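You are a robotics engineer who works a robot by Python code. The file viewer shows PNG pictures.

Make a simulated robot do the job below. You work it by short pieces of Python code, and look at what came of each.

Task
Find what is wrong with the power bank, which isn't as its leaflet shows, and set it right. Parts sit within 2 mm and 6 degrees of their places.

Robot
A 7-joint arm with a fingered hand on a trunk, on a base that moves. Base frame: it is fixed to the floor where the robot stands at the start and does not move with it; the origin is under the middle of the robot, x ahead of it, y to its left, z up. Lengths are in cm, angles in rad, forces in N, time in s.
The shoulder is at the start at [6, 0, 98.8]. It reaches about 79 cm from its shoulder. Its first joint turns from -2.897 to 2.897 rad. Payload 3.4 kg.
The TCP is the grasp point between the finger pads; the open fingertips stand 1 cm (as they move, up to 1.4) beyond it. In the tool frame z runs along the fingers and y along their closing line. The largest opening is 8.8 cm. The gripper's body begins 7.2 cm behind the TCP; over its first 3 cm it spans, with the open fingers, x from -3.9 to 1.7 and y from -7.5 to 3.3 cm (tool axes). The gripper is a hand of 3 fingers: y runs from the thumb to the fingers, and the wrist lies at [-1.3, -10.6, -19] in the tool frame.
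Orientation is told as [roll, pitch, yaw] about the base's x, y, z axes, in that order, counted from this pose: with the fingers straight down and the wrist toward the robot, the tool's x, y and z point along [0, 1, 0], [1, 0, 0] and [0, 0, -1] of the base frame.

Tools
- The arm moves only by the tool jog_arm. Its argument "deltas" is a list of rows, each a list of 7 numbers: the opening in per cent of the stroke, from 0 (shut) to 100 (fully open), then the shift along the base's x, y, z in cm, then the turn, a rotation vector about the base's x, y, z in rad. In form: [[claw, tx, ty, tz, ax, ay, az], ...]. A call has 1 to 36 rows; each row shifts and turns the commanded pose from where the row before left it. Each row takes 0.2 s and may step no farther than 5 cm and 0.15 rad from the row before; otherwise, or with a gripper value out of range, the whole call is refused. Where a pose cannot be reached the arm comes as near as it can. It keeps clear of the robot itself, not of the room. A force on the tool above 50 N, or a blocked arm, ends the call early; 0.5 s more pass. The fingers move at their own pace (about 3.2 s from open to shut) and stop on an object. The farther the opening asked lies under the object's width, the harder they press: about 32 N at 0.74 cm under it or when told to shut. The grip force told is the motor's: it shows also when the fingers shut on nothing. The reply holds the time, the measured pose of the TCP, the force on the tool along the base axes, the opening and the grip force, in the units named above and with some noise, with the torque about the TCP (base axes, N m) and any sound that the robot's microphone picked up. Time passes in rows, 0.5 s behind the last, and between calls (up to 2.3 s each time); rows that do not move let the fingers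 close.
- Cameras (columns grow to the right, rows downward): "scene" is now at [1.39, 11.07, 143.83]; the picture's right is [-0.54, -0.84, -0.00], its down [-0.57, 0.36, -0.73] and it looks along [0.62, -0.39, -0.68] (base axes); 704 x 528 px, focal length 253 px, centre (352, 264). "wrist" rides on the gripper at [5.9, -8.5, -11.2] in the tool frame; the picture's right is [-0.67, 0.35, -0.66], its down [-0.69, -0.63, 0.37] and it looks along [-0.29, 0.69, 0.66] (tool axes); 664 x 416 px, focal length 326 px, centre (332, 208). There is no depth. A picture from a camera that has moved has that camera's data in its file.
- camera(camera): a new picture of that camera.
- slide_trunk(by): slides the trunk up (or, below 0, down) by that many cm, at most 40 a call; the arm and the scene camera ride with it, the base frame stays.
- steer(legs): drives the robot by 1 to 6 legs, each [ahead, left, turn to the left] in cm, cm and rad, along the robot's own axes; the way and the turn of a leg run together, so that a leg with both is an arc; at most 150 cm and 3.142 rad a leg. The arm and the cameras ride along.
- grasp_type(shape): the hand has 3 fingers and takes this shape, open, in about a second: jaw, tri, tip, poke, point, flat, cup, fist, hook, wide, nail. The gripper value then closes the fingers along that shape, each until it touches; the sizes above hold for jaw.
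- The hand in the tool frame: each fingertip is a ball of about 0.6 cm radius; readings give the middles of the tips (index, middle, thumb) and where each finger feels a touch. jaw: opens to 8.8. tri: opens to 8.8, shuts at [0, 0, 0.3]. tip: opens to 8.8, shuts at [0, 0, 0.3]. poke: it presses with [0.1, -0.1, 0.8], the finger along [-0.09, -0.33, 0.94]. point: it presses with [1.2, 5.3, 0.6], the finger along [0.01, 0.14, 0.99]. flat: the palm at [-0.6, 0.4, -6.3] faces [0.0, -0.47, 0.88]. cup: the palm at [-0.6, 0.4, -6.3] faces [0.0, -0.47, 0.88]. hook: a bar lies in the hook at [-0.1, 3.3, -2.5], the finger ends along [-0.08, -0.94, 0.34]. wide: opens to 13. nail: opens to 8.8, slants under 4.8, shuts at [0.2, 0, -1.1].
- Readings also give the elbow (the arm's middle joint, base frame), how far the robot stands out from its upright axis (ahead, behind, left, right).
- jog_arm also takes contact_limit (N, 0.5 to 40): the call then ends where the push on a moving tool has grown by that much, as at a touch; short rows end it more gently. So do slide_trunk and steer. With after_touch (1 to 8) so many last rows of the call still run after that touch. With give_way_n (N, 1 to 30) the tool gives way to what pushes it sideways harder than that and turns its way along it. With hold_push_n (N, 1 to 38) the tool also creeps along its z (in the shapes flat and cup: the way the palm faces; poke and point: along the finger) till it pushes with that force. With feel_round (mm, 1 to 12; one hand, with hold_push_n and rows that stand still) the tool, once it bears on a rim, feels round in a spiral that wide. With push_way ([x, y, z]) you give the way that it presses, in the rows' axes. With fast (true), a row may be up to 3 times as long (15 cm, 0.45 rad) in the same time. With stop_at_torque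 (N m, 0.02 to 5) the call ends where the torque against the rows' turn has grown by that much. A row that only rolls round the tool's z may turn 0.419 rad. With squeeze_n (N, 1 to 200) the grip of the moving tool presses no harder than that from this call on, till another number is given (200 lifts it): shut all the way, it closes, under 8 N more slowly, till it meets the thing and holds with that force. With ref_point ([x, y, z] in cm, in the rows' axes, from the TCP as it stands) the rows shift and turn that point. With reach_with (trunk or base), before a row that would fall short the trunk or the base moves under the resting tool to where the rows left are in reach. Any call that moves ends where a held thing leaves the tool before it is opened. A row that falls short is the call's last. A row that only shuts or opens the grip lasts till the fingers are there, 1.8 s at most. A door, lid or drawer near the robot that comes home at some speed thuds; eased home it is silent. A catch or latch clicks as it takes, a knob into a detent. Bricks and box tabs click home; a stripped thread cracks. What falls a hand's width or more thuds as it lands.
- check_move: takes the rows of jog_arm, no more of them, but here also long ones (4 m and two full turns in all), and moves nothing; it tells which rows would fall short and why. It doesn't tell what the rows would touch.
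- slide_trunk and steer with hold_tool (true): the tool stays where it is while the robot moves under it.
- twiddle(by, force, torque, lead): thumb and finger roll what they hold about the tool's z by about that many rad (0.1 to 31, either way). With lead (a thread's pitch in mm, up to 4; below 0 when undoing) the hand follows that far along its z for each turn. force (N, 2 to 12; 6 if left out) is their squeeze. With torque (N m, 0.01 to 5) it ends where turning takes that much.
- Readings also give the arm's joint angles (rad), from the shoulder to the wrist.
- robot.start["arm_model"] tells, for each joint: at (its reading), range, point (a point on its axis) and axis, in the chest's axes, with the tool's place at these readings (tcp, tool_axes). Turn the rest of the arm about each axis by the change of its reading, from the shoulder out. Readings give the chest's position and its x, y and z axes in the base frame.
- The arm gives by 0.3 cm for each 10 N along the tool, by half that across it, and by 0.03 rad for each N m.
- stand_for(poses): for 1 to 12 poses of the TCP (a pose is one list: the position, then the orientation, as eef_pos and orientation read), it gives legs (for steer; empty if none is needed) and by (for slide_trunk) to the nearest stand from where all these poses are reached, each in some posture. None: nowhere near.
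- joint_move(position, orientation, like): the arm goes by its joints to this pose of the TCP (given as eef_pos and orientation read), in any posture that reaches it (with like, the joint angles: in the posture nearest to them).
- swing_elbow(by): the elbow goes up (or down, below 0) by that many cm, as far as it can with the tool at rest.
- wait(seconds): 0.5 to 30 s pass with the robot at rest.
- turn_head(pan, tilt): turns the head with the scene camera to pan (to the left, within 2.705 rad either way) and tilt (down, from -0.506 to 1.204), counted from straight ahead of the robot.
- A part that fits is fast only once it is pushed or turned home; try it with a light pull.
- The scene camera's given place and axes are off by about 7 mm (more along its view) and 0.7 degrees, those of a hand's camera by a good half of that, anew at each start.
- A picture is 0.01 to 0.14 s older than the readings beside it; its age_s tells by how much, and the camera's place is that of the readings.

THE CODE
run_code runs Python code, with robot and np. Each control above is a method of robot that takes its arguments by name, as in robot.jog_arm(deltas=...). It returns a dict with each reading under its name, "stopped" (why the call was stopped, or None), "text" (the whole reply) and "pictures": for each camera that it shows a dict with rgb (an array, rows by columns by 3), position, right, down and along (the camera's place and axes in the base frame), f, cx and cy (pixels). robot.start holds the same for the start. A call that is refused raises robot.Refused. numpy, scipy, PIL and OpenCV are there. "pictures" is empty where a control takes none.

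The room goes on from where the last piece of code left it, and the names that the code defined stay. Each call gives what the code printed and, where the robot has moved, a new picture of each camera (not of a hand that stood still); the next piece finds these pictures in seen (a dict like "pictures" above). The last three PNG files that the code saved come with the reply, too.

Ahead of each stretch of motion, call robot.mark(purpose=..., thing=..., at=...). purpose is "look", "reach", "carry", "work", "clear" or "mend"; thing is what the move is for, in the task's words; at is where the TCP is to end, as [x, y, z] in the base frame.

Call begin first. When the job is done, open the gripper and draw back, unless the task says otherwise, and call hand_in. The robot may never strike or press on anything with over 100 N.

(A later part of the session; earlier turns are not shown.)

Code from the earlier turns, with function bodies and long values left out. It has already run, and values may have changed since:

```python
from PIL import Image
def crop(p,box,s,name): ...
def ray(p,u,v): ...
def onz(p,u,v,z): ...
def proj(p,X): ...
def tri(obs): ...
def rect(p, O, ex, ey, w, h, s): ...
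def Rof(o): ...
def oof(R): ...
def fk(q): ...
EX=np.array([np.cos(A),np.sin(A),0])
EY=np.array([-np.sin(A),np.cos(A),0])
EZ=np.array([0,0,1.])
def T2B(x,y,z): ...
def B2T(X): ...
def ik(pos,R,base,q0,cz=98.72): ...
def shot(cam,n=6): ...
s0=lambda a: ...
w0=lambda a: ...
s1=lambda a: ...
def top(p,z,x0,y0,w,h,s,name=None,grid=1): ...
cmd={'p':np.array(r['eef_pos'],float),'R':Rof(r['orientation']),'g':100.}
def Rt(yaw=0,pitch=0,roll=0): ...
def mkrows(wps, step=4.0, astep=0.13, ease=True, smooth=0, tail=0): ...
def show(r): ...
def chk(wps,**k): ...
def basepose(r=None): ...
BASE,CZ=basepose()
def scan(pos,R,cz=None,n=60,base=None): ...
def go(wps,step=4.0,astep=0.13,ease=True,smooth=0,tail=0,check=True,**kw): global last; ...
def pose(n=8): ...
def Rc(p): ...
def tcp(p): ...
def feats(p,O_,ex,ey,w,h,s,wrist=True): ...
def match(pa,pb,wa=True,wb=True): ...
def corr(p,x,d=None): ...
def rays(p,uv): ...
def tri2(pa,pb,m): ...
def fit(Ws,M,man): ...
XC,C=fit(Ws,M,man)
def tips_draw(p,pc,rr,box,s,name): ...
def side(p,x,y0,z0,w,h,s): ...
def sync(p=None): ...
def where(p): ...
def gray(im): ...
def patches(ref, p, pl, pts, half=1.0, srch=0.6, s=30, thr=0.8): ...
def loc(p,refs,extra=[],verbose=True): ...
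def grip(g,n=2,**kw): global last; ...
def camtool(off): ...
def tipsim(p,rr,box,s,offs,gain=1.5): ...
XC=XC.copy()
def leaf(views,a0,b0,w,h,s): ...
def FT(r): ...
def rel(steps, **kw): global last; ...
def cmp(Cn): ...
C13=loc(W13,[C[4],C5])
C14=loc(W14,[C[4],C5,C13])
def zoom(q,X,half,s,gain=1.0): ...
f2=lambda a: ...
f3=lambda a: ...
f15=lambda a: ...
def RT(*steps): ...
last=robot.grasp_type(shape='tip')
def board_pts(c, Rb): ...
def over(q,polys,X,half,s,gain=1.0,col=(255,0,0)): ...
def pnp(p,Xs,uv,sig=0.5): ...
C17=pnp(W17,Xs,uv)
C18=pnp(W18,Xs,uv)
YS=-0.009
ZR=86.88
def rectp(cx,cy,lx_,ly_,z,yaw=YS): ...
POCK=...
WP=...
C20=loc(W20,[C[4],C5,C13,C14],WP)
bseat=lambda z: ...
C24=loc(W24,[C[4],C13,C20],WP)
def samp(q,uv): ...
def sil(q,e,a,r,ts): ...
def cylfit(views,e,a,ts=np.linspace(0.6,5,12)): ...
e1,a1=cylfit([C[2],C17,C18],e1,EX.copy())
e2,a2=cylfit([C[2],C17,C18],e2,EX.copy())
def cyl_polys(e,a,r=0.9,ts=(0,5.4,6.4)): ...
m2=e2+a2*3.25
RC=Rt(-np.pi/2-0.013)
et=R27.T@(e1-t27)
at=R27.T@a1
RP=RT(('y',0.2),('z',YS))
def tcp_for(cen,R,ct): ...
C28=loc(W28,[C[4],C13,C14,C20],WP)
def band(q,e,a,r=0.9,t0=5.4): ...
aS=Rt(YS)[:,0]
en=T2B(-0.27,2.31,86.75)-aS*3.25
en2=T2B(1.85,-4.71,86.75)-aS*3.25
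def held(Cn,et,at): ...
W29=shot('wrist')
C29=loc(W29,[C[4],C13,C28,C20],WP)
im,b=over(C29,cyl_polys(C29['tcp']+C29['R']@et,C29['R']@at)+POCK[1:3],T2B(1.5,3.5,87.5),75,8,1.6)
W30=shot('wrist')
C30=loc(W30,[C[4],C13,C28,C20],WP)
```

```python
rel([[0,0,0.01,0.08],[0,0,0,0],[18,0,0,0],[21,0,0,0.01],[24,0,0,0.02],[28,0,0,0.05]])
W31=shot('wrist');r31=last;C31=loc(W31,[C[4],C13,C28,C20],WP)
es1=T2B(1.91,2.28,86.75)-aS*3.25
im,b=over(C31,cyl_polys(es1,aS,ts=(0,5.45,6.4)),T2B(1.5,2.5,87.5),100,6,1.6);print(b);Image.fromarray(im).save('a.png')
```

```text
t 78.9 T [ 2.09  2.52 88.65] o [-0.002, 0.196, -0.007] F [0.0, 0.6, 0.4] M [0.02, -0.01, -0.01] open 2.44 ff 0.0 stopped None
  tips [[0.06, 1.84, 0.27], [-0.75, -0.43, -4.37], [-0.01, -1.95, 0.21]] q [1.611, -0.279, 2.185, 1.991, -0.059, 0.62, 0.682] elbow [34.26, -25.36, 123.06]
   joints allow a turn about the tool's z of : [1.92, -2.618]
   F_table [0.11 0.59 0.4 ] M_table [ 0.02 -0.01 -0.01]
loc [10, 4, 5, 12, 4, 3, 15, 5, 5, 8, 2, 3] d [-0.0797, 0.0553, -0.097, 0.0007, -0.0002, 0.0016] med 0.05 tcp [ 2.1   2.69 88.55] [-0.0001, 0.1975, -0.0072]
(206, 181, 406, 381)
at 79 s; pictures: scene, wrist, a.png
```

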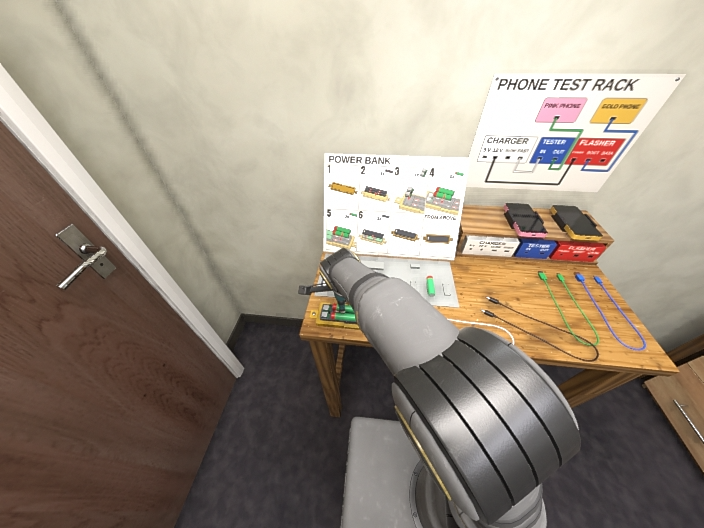

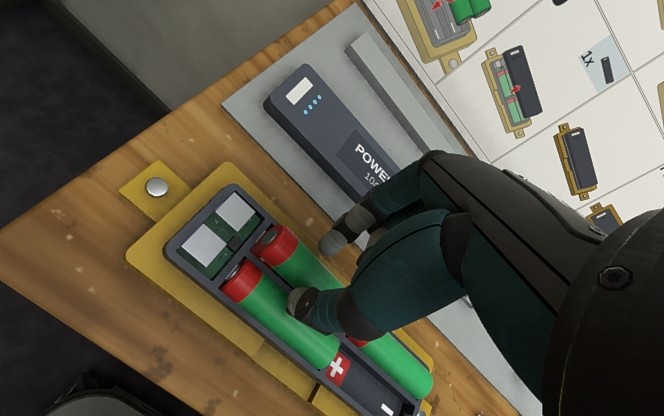

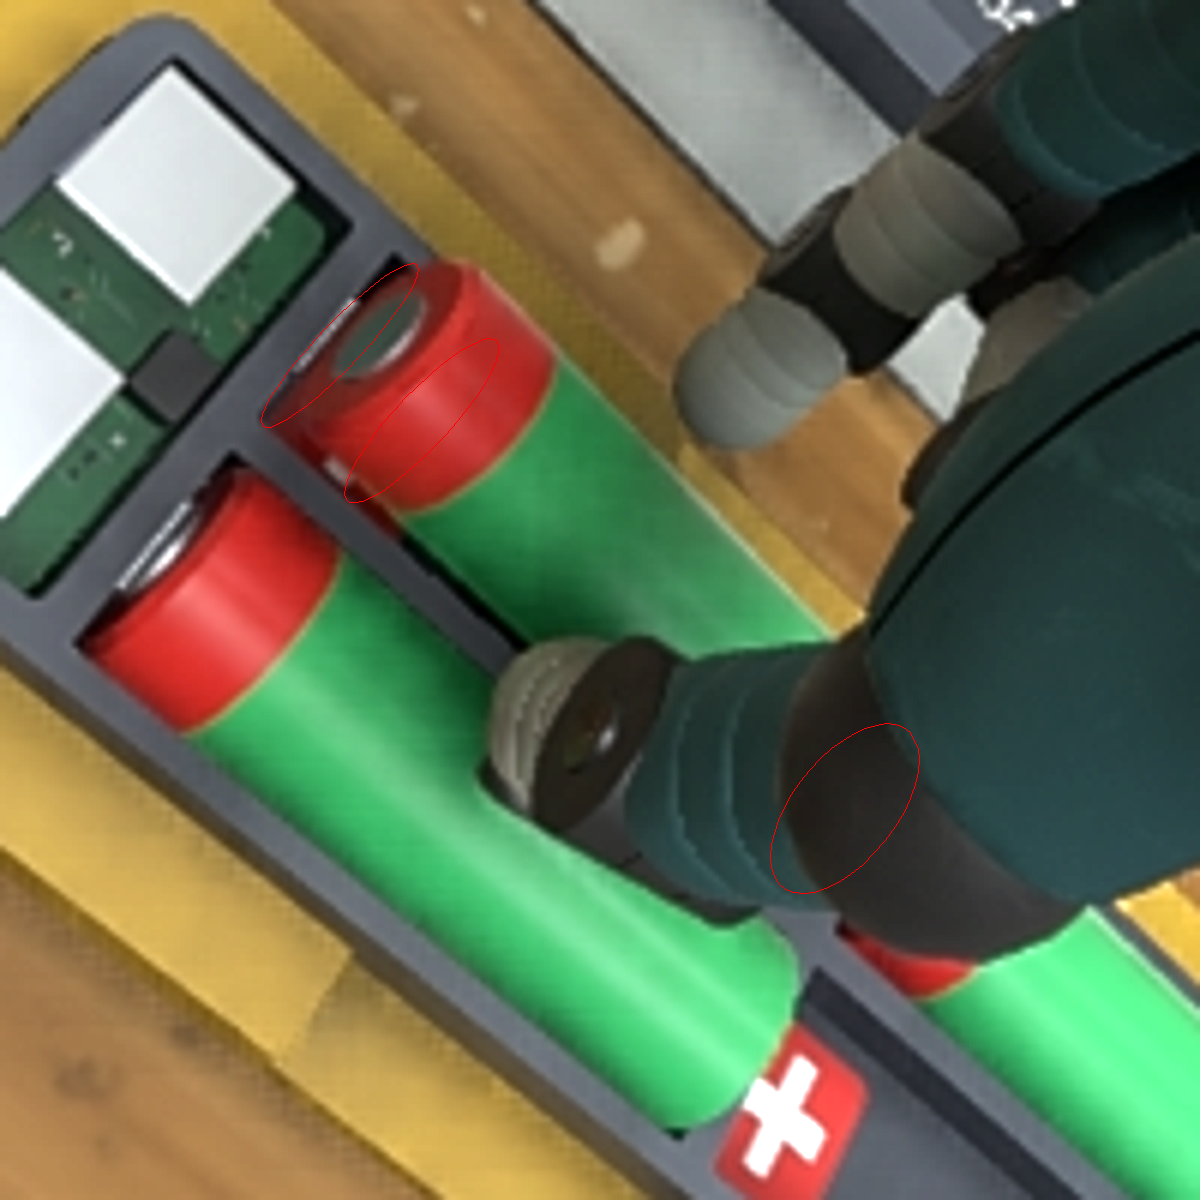

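```python
for tl in (0.14,0.16,0.18):
    a=aS*np.cos(tl)+EZ*np.sin(tl);nup=-aS*np.sin(tl)+EZ*np.cos(tl)
    pb=T2B(1.94,5.6,ZR+0.0);e=pb+nup*0.9-a*6.5
    t,o=band(C31,e,a);uv=sil(C31,e,a,0.9,np.linspace(2.5,5.1,6));n=np.cross(rays(C31,uv),a);n/=np.linalg.norm(n,axis=1,keepdims=True)
    print(tl,o,n@(e-C31['position']),'plus bottom y',5.6+t-5.46, 'minus bottom',B2T(e-nup*0.9+a*(t-5.46)))
tl=0.16;a=aS*np.cos(tl)+EZ*np.sin(tl);nup=-aS*np.sin(tl)+EZ*np.cos(tl);e=T2B(1.94,5.6,ZR)+nup*0.9-a*6.5
im,b=over(C31,cyl_polys(e,a,ts=(0,5.46,6.4))+POCK[1:2],T2B(1.9,4.5,87.5),50,12,1.8);print(b);Image.fromarray(im).save('a.png')
```

```text
0.14 [5.32 5.34 5.35 5.36 5.38 5.4  5.41 5.44 5.46] [-0.88 -0.87 -0.84 -0.84 -0.83 -0.82  0.98  1.02  1.03] plus bottom y 5.5200000000000005 minus bottom [ 1.88 -0.92 85.96]
0.16 [5.33 5.36 5.38 5.38 5.4  5.42 5.44 5.46 5.48] [-0.92 -0.89 -0.87 -0.87 -0.84 -0.83  0.97  1.01  1.02] plus bottom y 5.54 minus bottom [ 1.88 -0.88 85.83]
0.18 [5.35 5.38 5.4  5.4  5.42 5.44 5.46 5.48 5.5 ] [-0.96 -0.93 -0.91 -0.88 -0.87 -0.84  0.94  0.98  1.01] plus bottom y 5.56 minus bottom [ 1.88 -0.83 85.71]
(232, 198, 332, 298)
at 79 s; pictures: a.png
```

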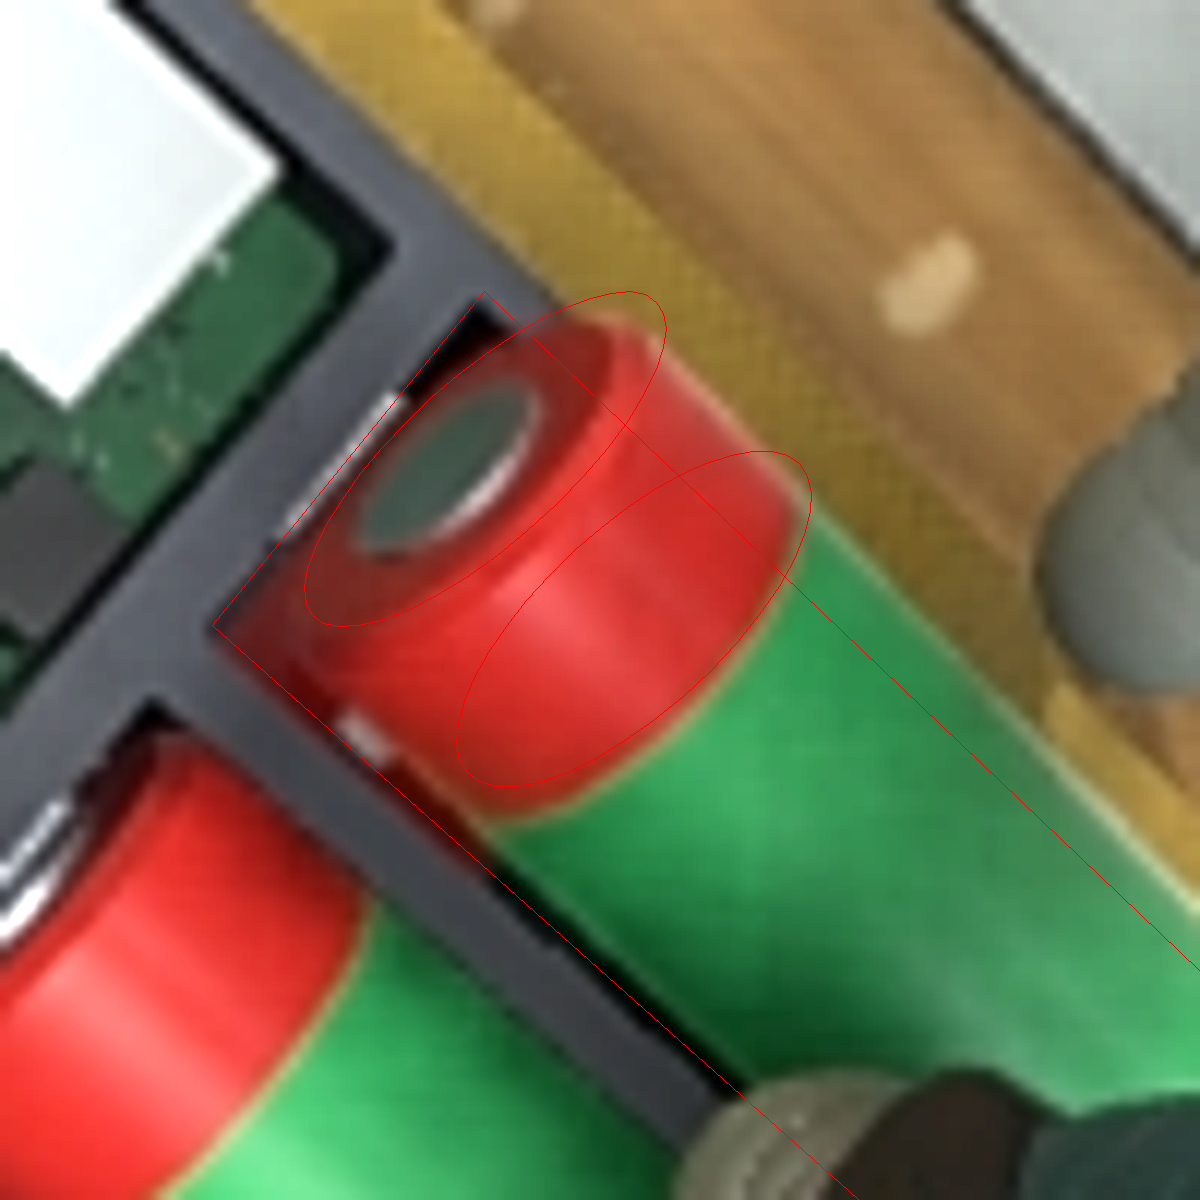

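```python
cmd['p']=C31['tcp'].copy();cmd['R']=RP
robot.mark(purpose="work",thing="power bank cell",at=list(T2B(1.93,4.0,88.4)))
go([(T2B(2.0,2.9,89.5),RT(('y',0.13),('z',YS)),22),(T2B(1.95,4.2,89.7),Rt(YS),0),(T2B(1.95,4.2,89.45),Rt(YS),0)],step=0.7,astep=0.08,squeeze_n=7)
rel([[0,0,-0.03,-0.15]]*5+[[0,0,0,-0.15]]*5,contact_limit=10)
W32=shot('wrist');r32=last;C32=loc(W32,[C[4],C13,C28,C20],WP)
im,b=over(C32,cyl_polys(es1,aS,ts=(0,5.45,6.4)),T2B(1.5,2.5,87.5),100,6,1.6);print(b);Image.fromarray(im).save('a.png')
```

```text
t 80.7 T [ 1.95  4.05 89.49] o [-0.001, 0.002, -0.008] F [0.7, -0.5, 1.2] M [0.03, -0.01, 0.02] open 0.0 ff 4.1 stopped None
  tips [[0.11, 0.34, 0.41], [-0.72, -0.28, -3.99], [0.01, -0.69, 0.27]] q [1.264, -0.278, 1.944, 2.093, -0.368, 0.487, 1.049] elbow [31.87, -25.73, 123.6]
   touch : [[0.06, 0.17, 0.66], None, [0.11, -0.29, 0.58]]
   joints allow a turn about the tool's z of : [2.618, -0.349]
t 83.8 T [ 1.97  3.85 88.55] o [0.005, -0.003, -0.004] F [-1.0, 1.4, 2.4] M [-0.02, 0.0, -0.02] open 0.0 ff 7.2 stopped stopped in row 10: the force on the tool changed by as much as was asked; the commanded pose now lies on the row's line, as far along as the tool got
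  tips [[0.04, 0.15, 0.3], [-0.68, -0.35, -4.71], [0.0, -0.58, 0.25]] q [1.292, -0.305, 1.965, 2.107, -0.344, 0.445, 1.042] elbow [31.69, -24.81, 123.14]
   joints allow a turn about the tool's z of : [2.618, -0.349]
   heard : snap
   stopped in row 10 : the force on the tool changed by as much as was asked; the commanded pose now lies on the row's line, as far along as the tool got
   F_table [-0.72  1.56  2.4 ] M_table [-0.02  0.   -0.02]
loc [28, 0, 4, 27, 0, 2, 10, 2, 5, 27, 2, 5] d [-0.0388, 0.0591, -0.13, -0.0009, -0.0003, 0.0004] med 0.03 tcp [ 2.02  4.08 88.57] [0.0059, -0.0029, -0.0048]
(225, 200, 425, 400)
at 84 s; pictures: scene, wrist, a.png
```

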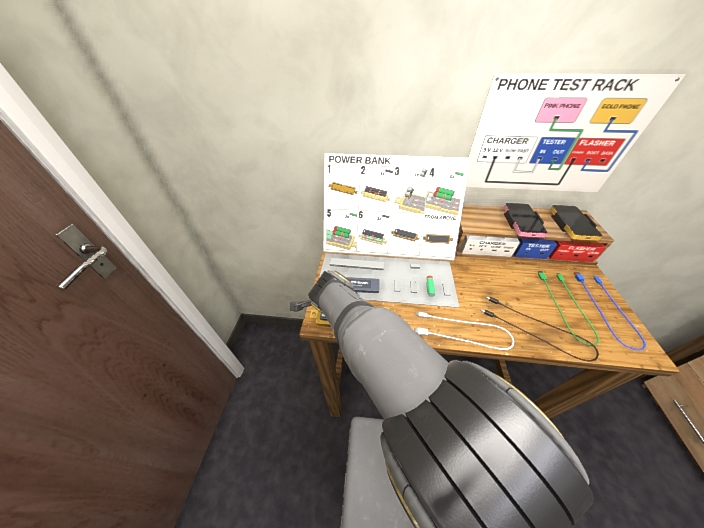

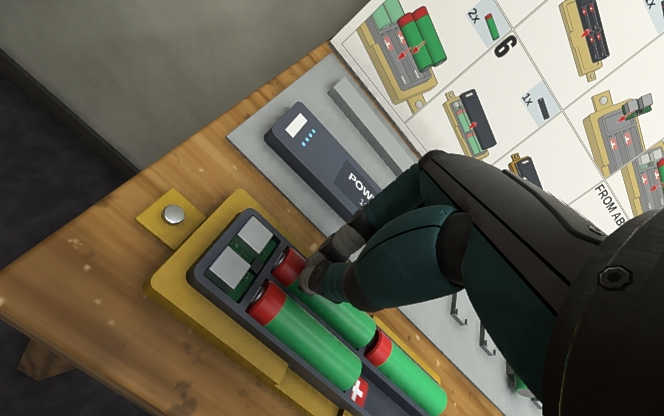

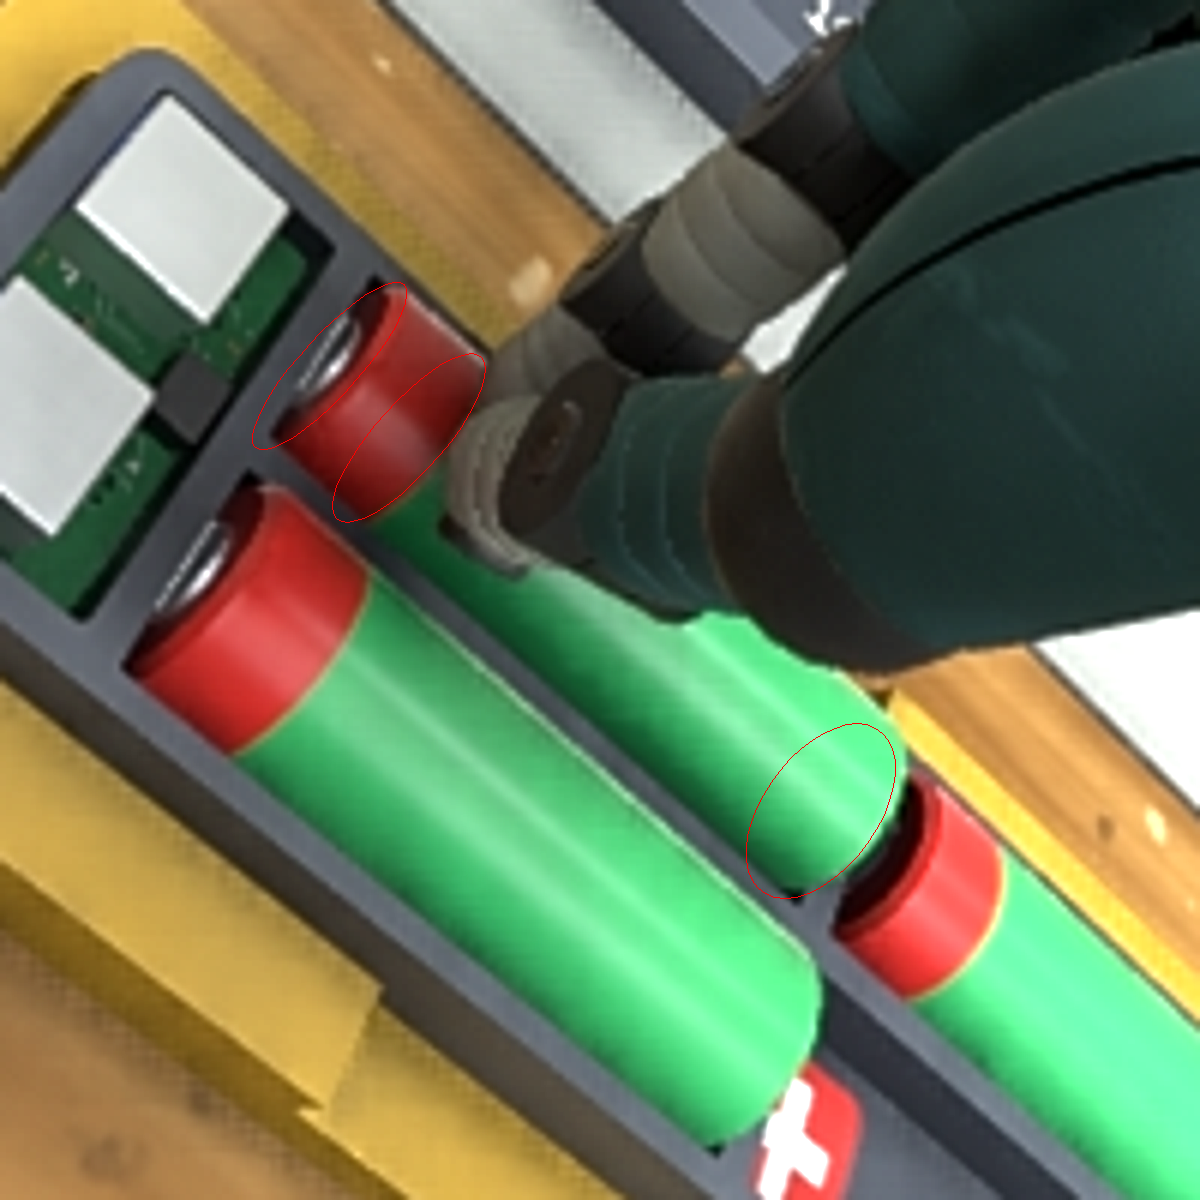

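```python
im,b=over(C32,cyl_polys(es1,aS,ts=(0.05,5.45))+cyl_polys(en,aS,ts=(0.05,5.45))+cyl_polys(en2,aS,ts=(0.05,5.41)),T2B(1.0,-2.5,87.3),60,10,1.1);Image.fromarray(im).save('a.png')
Image.fromarray(np.vstack([np.clip(top(q,87.3,4,9.5,19,6.5,66)*1.2,0,255).astype(np.uint8) for q in (C32,C24)])).save('b.png')
```

```text
at 84 s; pictures: a.png, b.png
```

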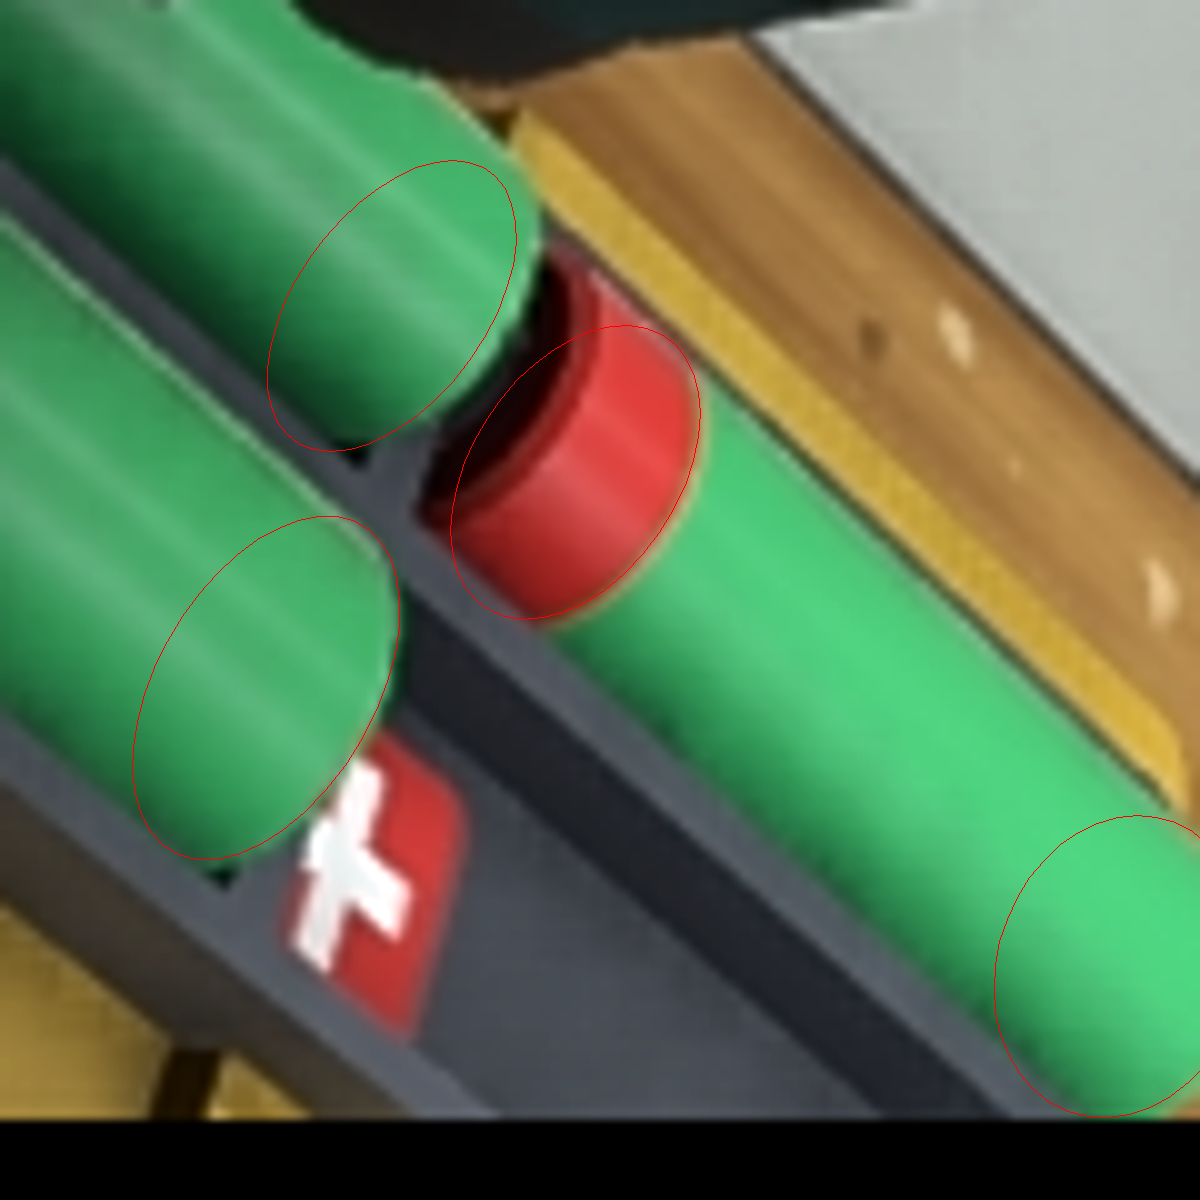

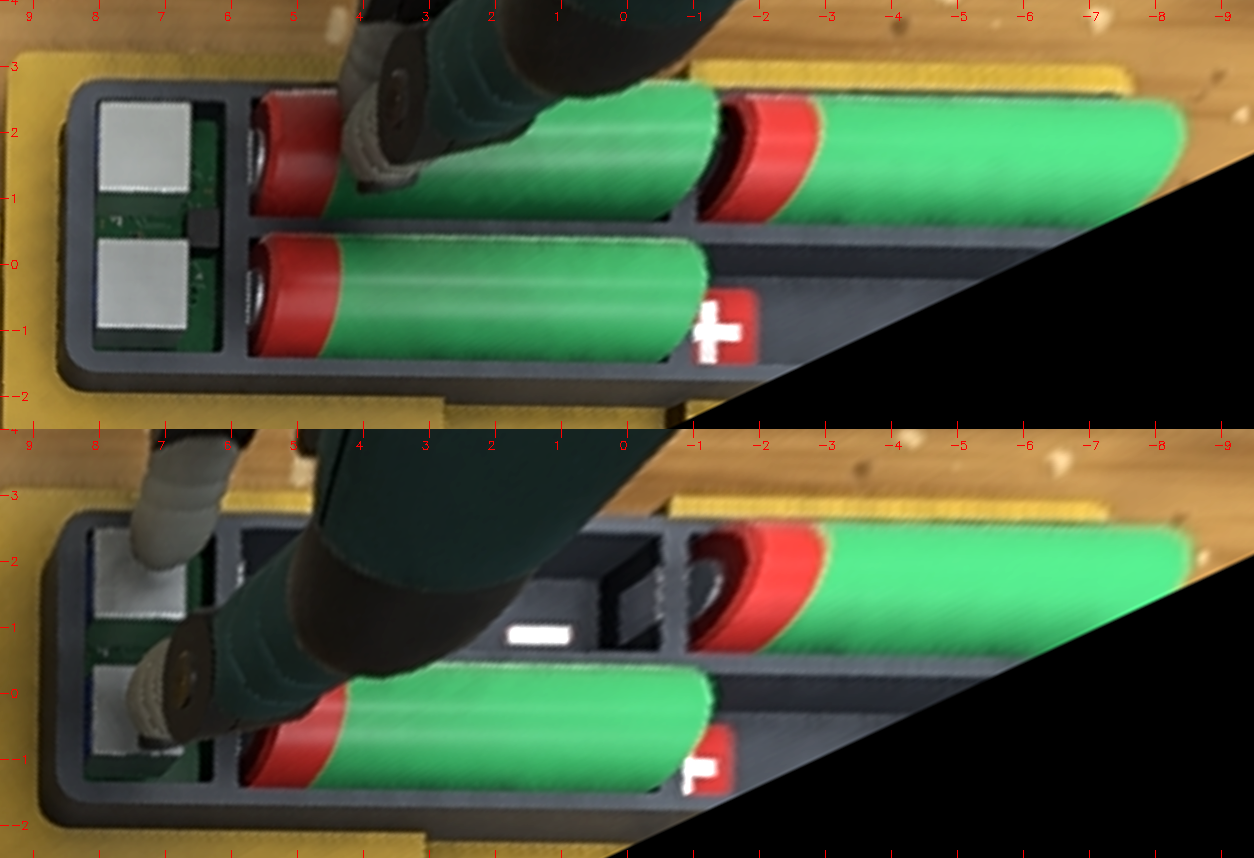

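```python
robot.mark(purpose="work",thing="power bank cell",at=list(T2B(1.95,0.6,88.5)))
rel([[0,0,-0.1,0.5],[0,-0.03,-1.2,0.25],[0,-0.03,-1.5,0],[0,0,-0.7,-0.15]])
rel([[0,0,0,-0.15]]*9,contact_limit=12)
W33=shot('wrist');r33=last;C33=loc(W33,[C[4],C13,C28,C20],WP)
Image.fromarray(np.vstack([np.clip(top(q,87.3,4,9.5,19,6.5,66)*1.2,0,255).astype(np.uint8) for q in (C32,C33)])).save('b.png')
```

```text
t 85.2 T [ 1.75  0.48 89.09] o [0.004, -0.003, -0.005] F [0.3, -0.3, 0.4] M [0.0, 0.01, 0.0] open 0.0 ff 2.6 stopped None
  tips [[0.03, 0.27, 0.26], [-0.66, -0.31, -4.36], [-0.18, -0.61, 0.27]] q [1.079, -0.188, 1.71, 2.206, -0.497, 0.435, 1.091] elbow [32.36, -28.25, 124.32]
   joints allow a turn about the tool's z of : [2.793, -4.014]
   F_table [ 0.24 -0.35  0.4 ] M_table [0.   0.01 0.  ]
t 87.5 T [ 1.88  0.34 88.55] o [0.008, -0.009, -0.009] F [0.2, 0.6, 2.8] M [0.01, -0.01, 0.01] open 0.0 ff 7.2 stopped stopped in row 9: the force on the tool changed by as much as was asked; the commanded pose now lies on the row's line, as far along as the tool got
  tips [[0.16, 0.24, 0.27], [-0.62, -0.28, -4.66], [-0.22, -0.57, 0.33]] q [1.134, -0.218, 1.756, 2.213, -0.471, 0.401, 1.08] elbow [31.69, -27.71, 124.18]
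   joints allow a turn about the tool's z of : [2.793, -0.349]
   stopped in row 9 : the force on the tool changed by as much as was asked; the commanded pose now lies on the row's line, as far along as the tool got
   F_table [0.31 0.55 2.8 ] M_table [ 0.01 -0.01  0.01]
loc [25, 5, 4, 28, 5, 3, 13, 4, 3, 20, 0, 1] d [-0.0529, -0.0717, 0.0154, 0.0002, -0.0003, 0.001] med 0.03 tcp [ 1.95  0.46 88.53] [0.0073, -0.0086, -0.0068]
at 88 s; pictures: scene, wrist, b.png
```

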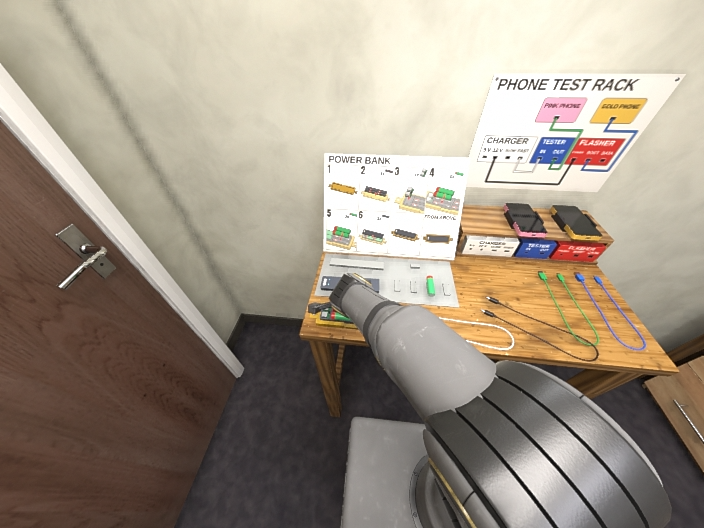

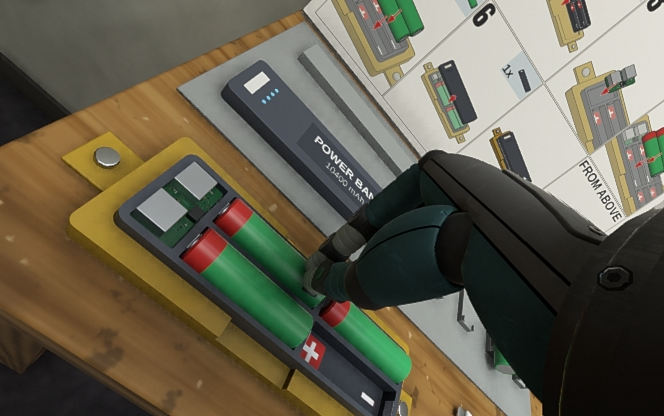

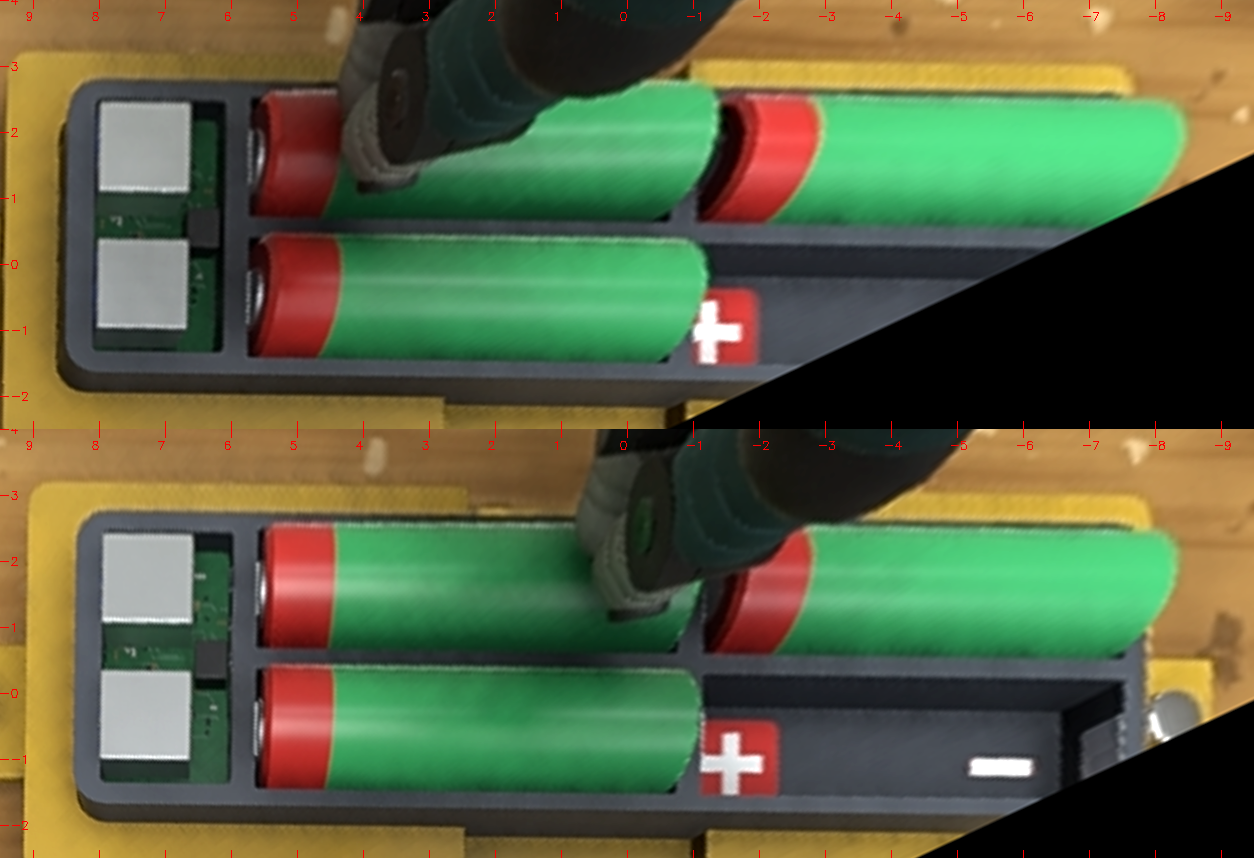

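```python
Image.fromarray(np.vstack([np.clip(top(q,ZR,4,1,11,6.5,110)*1.6,0,255).astype(np.uint8) for q in (C33,)])).save('b.png')
cmd['p']=C33['tcp']-EZ*0.08;cmd['R']=Rt(YS)
RP2=RT(('y',-0.25),('z',YS))
hov2=tcp_for(T2B(-0.33,-4.68,88.5),RP2,np.array([0,0,0.3]))
wps=[(T2B(2,0.3,90.3),Rt(YS),4),(T2B(3.5,-3,92.5),Rt(-0.3),15),(m2+EZ*5.5,RC,38),(m2+EZ*2.8,RC,38)]
wps2=[(m2+EZ*3,RC,0),(T2B(10.5,-18.5,92.5),Rt(-1.35),0),(hov2+EZ*2.5,RP2,0),(hov2,RP2,0)]
chk(wps+[(m2+EZ*0.3,RC,30)]+wps2+[(hov2-EZ,RP2,0)],step=4.5,astep=0.148)
robot.mark(purpose="reach",thing="power bank cell",at=list(m2+EZ*0.4))
go(wps,step=3,astep=0.14,tail=1)
W34=shot('wrist');r34=last;where(W34);q34=corr(W34,XC)
im,b=over(q34,cyl_polys(e2,a2,ts=(0,5.46,6.4)),m2,90,6);print(b);Image.fromarray(im).save('a.png')
t,o=band(q34,e2,a2);uv=sil(q34,e2,a2,0.9,np.linspace(3.6,5.1,4));n=np.cross(rays(q34,uv),a2);n/=np.linalg.norm(n,axis=1,keepdims=True);print(o,n@(e2-q34['position']))
```

```text
would fall short: row 26 (row 26: joint 4 at its end (1 is at the shoulder); short by 0.9 cm and 0.0 rad; the last pose is in reach with the trunk moved by -5.0 cm; with reach_with the robot looks for a place from which the rows are in reach)
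fingertips at the last pose, as now bent (base frame): [[61.8, -13.1, 87.5], [60.2, -14.2, 92.1], [61.1, -13.5, 87.3]]
t 91.3 T [ 11.97 -20.69  89.21] o [0.0, 0.001, -1.576] F [-0.7, -1.0, 0.1] M [0.01, 0.0, 0.01] open 3.24 ff 0.1 stopped None
  tips [[0.0, 2.2, 0.33], [-0.66, -0.31, -3.85], [0.06, -2.31, 0.2]] q [2.119, -0.845, 1.984, 1.557, 0.117, 1.185, 1.552] elbow [42.93, -16.83, 115.12]
   joints allow a turn about the tool's z of : [1.222, -1.396]
at [ 11.87 -20.75  89.27] [0.0005, -0.0012, -1.5773]
(196, 186, 376, 366)
[5.29 5.28 5.28 5.27 5.27 5.27 5.27 5.27 5.26] [-0.93 -0.93 -0.93  0.84  0.84  0.87  0.87]
at 91 s; pictures: scene, wrist, b.png, a.png
```

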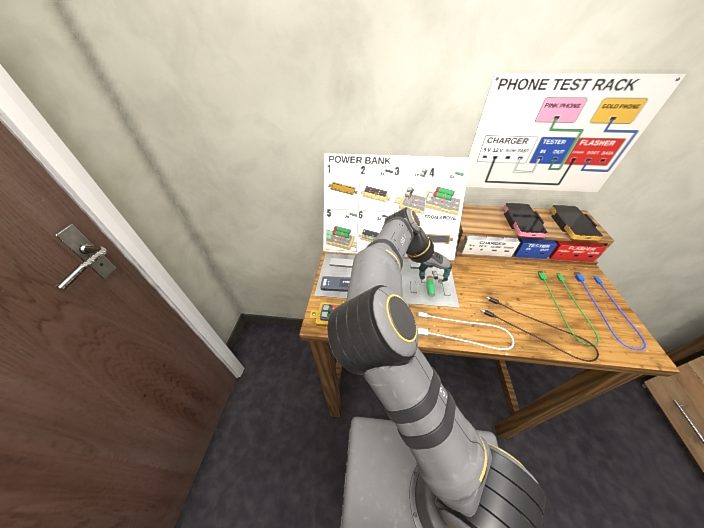

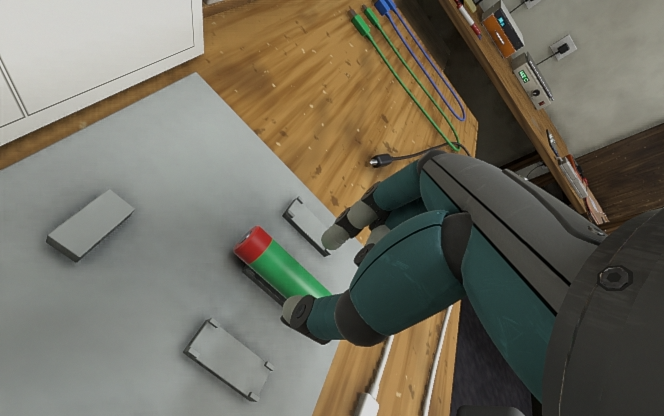

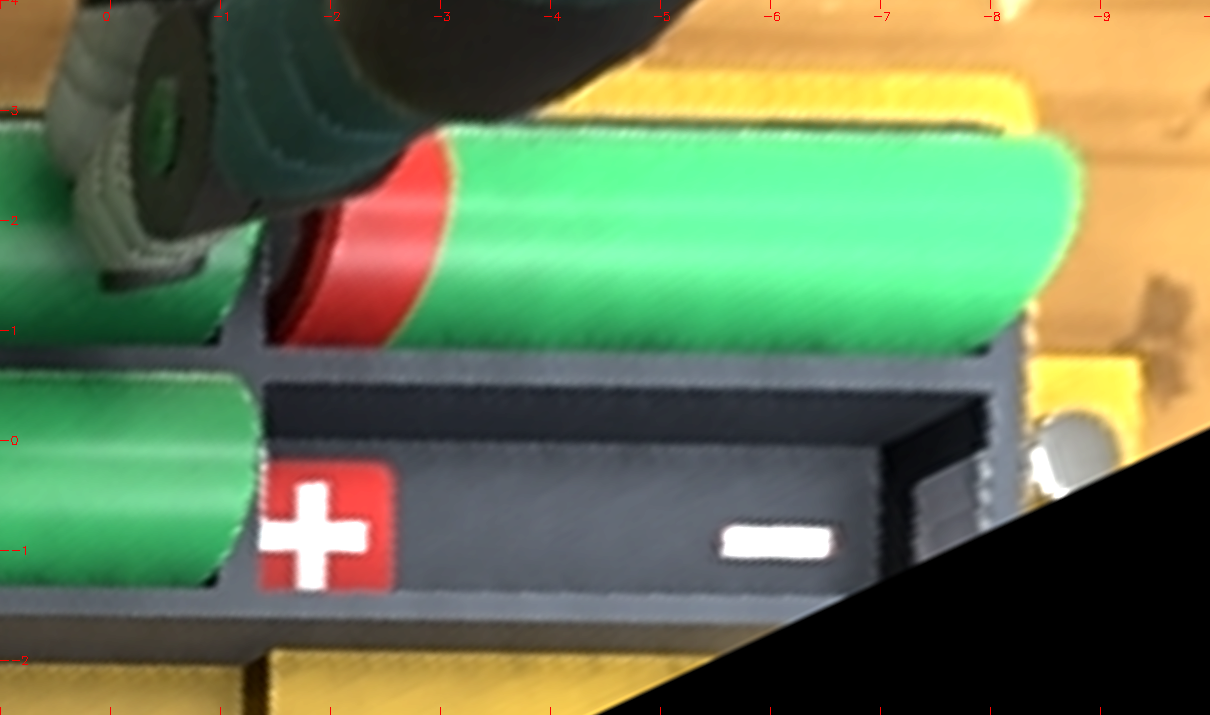

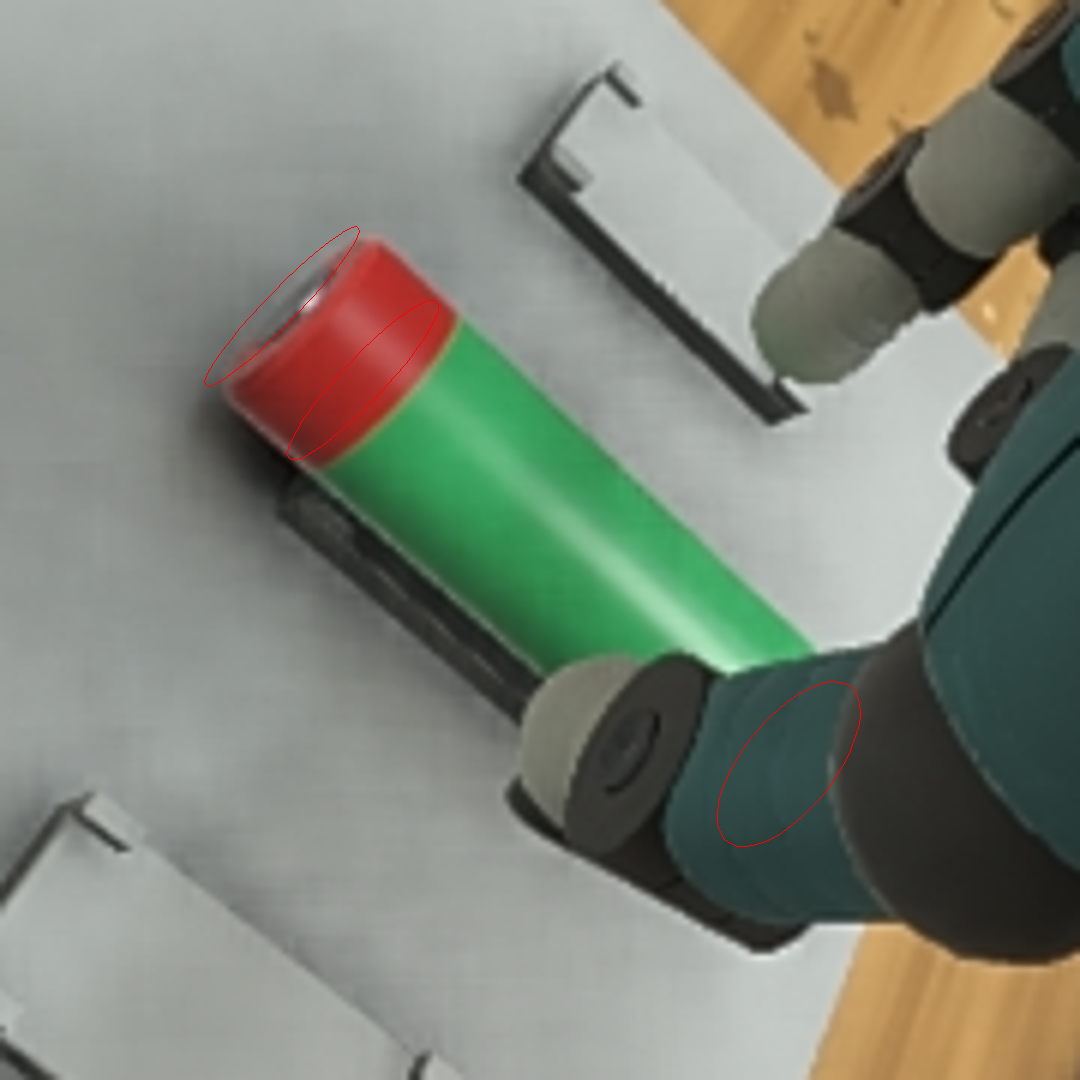

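```python
cmd['p']=T2B(12.06,-20.74,89.22)
go([(T2B(12.08,-20.81,88.2),RC,35),(T2B(12.08,-20.81,87.02),RC,32)],step=0.8,tail=1)
grip(0,3,squeeze_n=7)
W35=shot('wrist');r35=last;q35=corr(W35,XC);where(W35)
im,b=over(q35,cyl_polys(e2,a2,ts=(0,5.46,6.4)),m2,90,6);Image.fromarray(im).save('a.png')
t,o=band(q35,e2,a2);uv=sil(q35,e2,a2,0.9,np.linspace(3.6,5.1,4));n=np.cross(rays(q35,uv),a2);n/=np.linalg.norm(n,axis=1,keepdims=True);print(o,n@(e2-q35['position']))
for pit in (-0.25,-0.18,-0.12):
    Rx=RT(('y',pit),('z',YS));h=tcp_for(T2B(-0.44,-4.7,88.6),Rx,np.array([0,0,0.3]))
    print(pit);chk([(m2+EZ*3,RC,0),(T2B(10.5,-18.5,92.5),Rt(-1.35),0),(h+EZ*2.5,Rx,0),(h-EZ,Rx,0)],step=2.5,astep=0.13)
    for cz in (98.66,94.5): print(ik(h-EZ*0.8,Rx,BASE,np.array([1.1,-0.2,1.7,2.3,-0.5,0.4,1.0]),cz))
```

```text
t 92.8 T [ 12.12 -20.9   87.24] o [-0.001, -0.001, -1.576] F [0.0, -0.3, 0.5] M [-0.03, 0.01, 0.0] open 2.86 ff 0.0 stopped None
  tips [[0.04, 2.0, 0.36], [-0.66, -0.31, -3.85], [0.08, -2.11, 0.35]] q [2.145, -0.869, 2.026, 1.573, 0.122, 1.138, 1.574] elbow [43.56, -16.7, 114.54]
   joints allow a turn about the tool's z of : [1.222, -1.396]
t 94.3 T [ 12.12 -20.88  87.25] o [0.0, -0.001, -1.576] F [-0.5, -0.4, 0.8] M [-0.01, -0.01, -0.02] open 1.2 ff 7.3 stopped None
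  tips [[0.1, 1.23, 0.43], [-0.65, -0.34, -4.38], [-0.01, -1.39, 0.32]] q [2.145, -0.869, 2.026, 1.573, 0.122, 1.138, 1.574] elbow [43.56, -16.7, 114.54]
   mean force : [-0.12, 0.19, 0.47]
   touch : [[0.07, 0.87, 0.38], None, [-0.01, -0.98, 0.31]]
   joints allow a turn about the tool's z of : [1.222, -1.396]
at [ 12.17 -20.86  87.28] [-0.001, -0.0013, -1.5753]
[5.39 5.39 5.38 5.37 5.37 5.37 5.36 5.36 5.35] [-0.99 -0.98 -0.99 -0.99  0.84  0.82  0.83  0.82]
-0.25
would fall short: row 16 (row 16: joint 4 at its end (1 is at the shoulder); short by 0.7 cm and 0.0 rad; the last pose is in reach with the trunk moved by -5.0 cm; with reach_with the robot looks for a place from which the rows are in reach)
fingertips at the last pose, as now bent (base frame): [[62.7, -13.0, 87.8], [60.2, -14.3, 92.2], [60.2, -13.6, 87.2]]
(array([ 0.66, -0.6 ,  1.28,  2.57, -0.34,  0.05,  1.12]), np.float64(0.16259223621766142))
(array([ 0.41, -0.56,  0.99,  2.52, -0.32,  0.21,  0.98]), np.float64(0.0014643050628505656))
-0.18
every row is in reach
fingertips at the last pose, as now bent (base frame): [[62.7, -13.1, 87.7], [60.5, -14.3, 92.3], [60.2, -13.6, 87.4]]
(array([ 0.63, -0.49,  1.22,  2.53, -0.39,  0.13,  1.08]), np.float64(0.0010817445810890592))
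(array([ 0.39, -0.49,  0.94,  2.48, -0.24,  0.28,  0.86]), np.float64(0.0016939269902129111))
-0.12
every row is in reach
fingertips at the last pose, as now bent (base frame): [[62.7, -13.1, 87.6], [60.8, -14.2, 92.3], [60.2, -13.6, 87.4]]
(array([ 0.6 , -0.41,  1.17,  2.49, -0.36,  0.19,  1.  ]), np.float64(0.0013665991426875224))
(array([ 0.39, -0.45,  0.92,  2.43, -0.17,  0.34,  0.75]), np.float64(0.0018245552475895325))
at 94 s; pictures: scene, wrist, a.png
```

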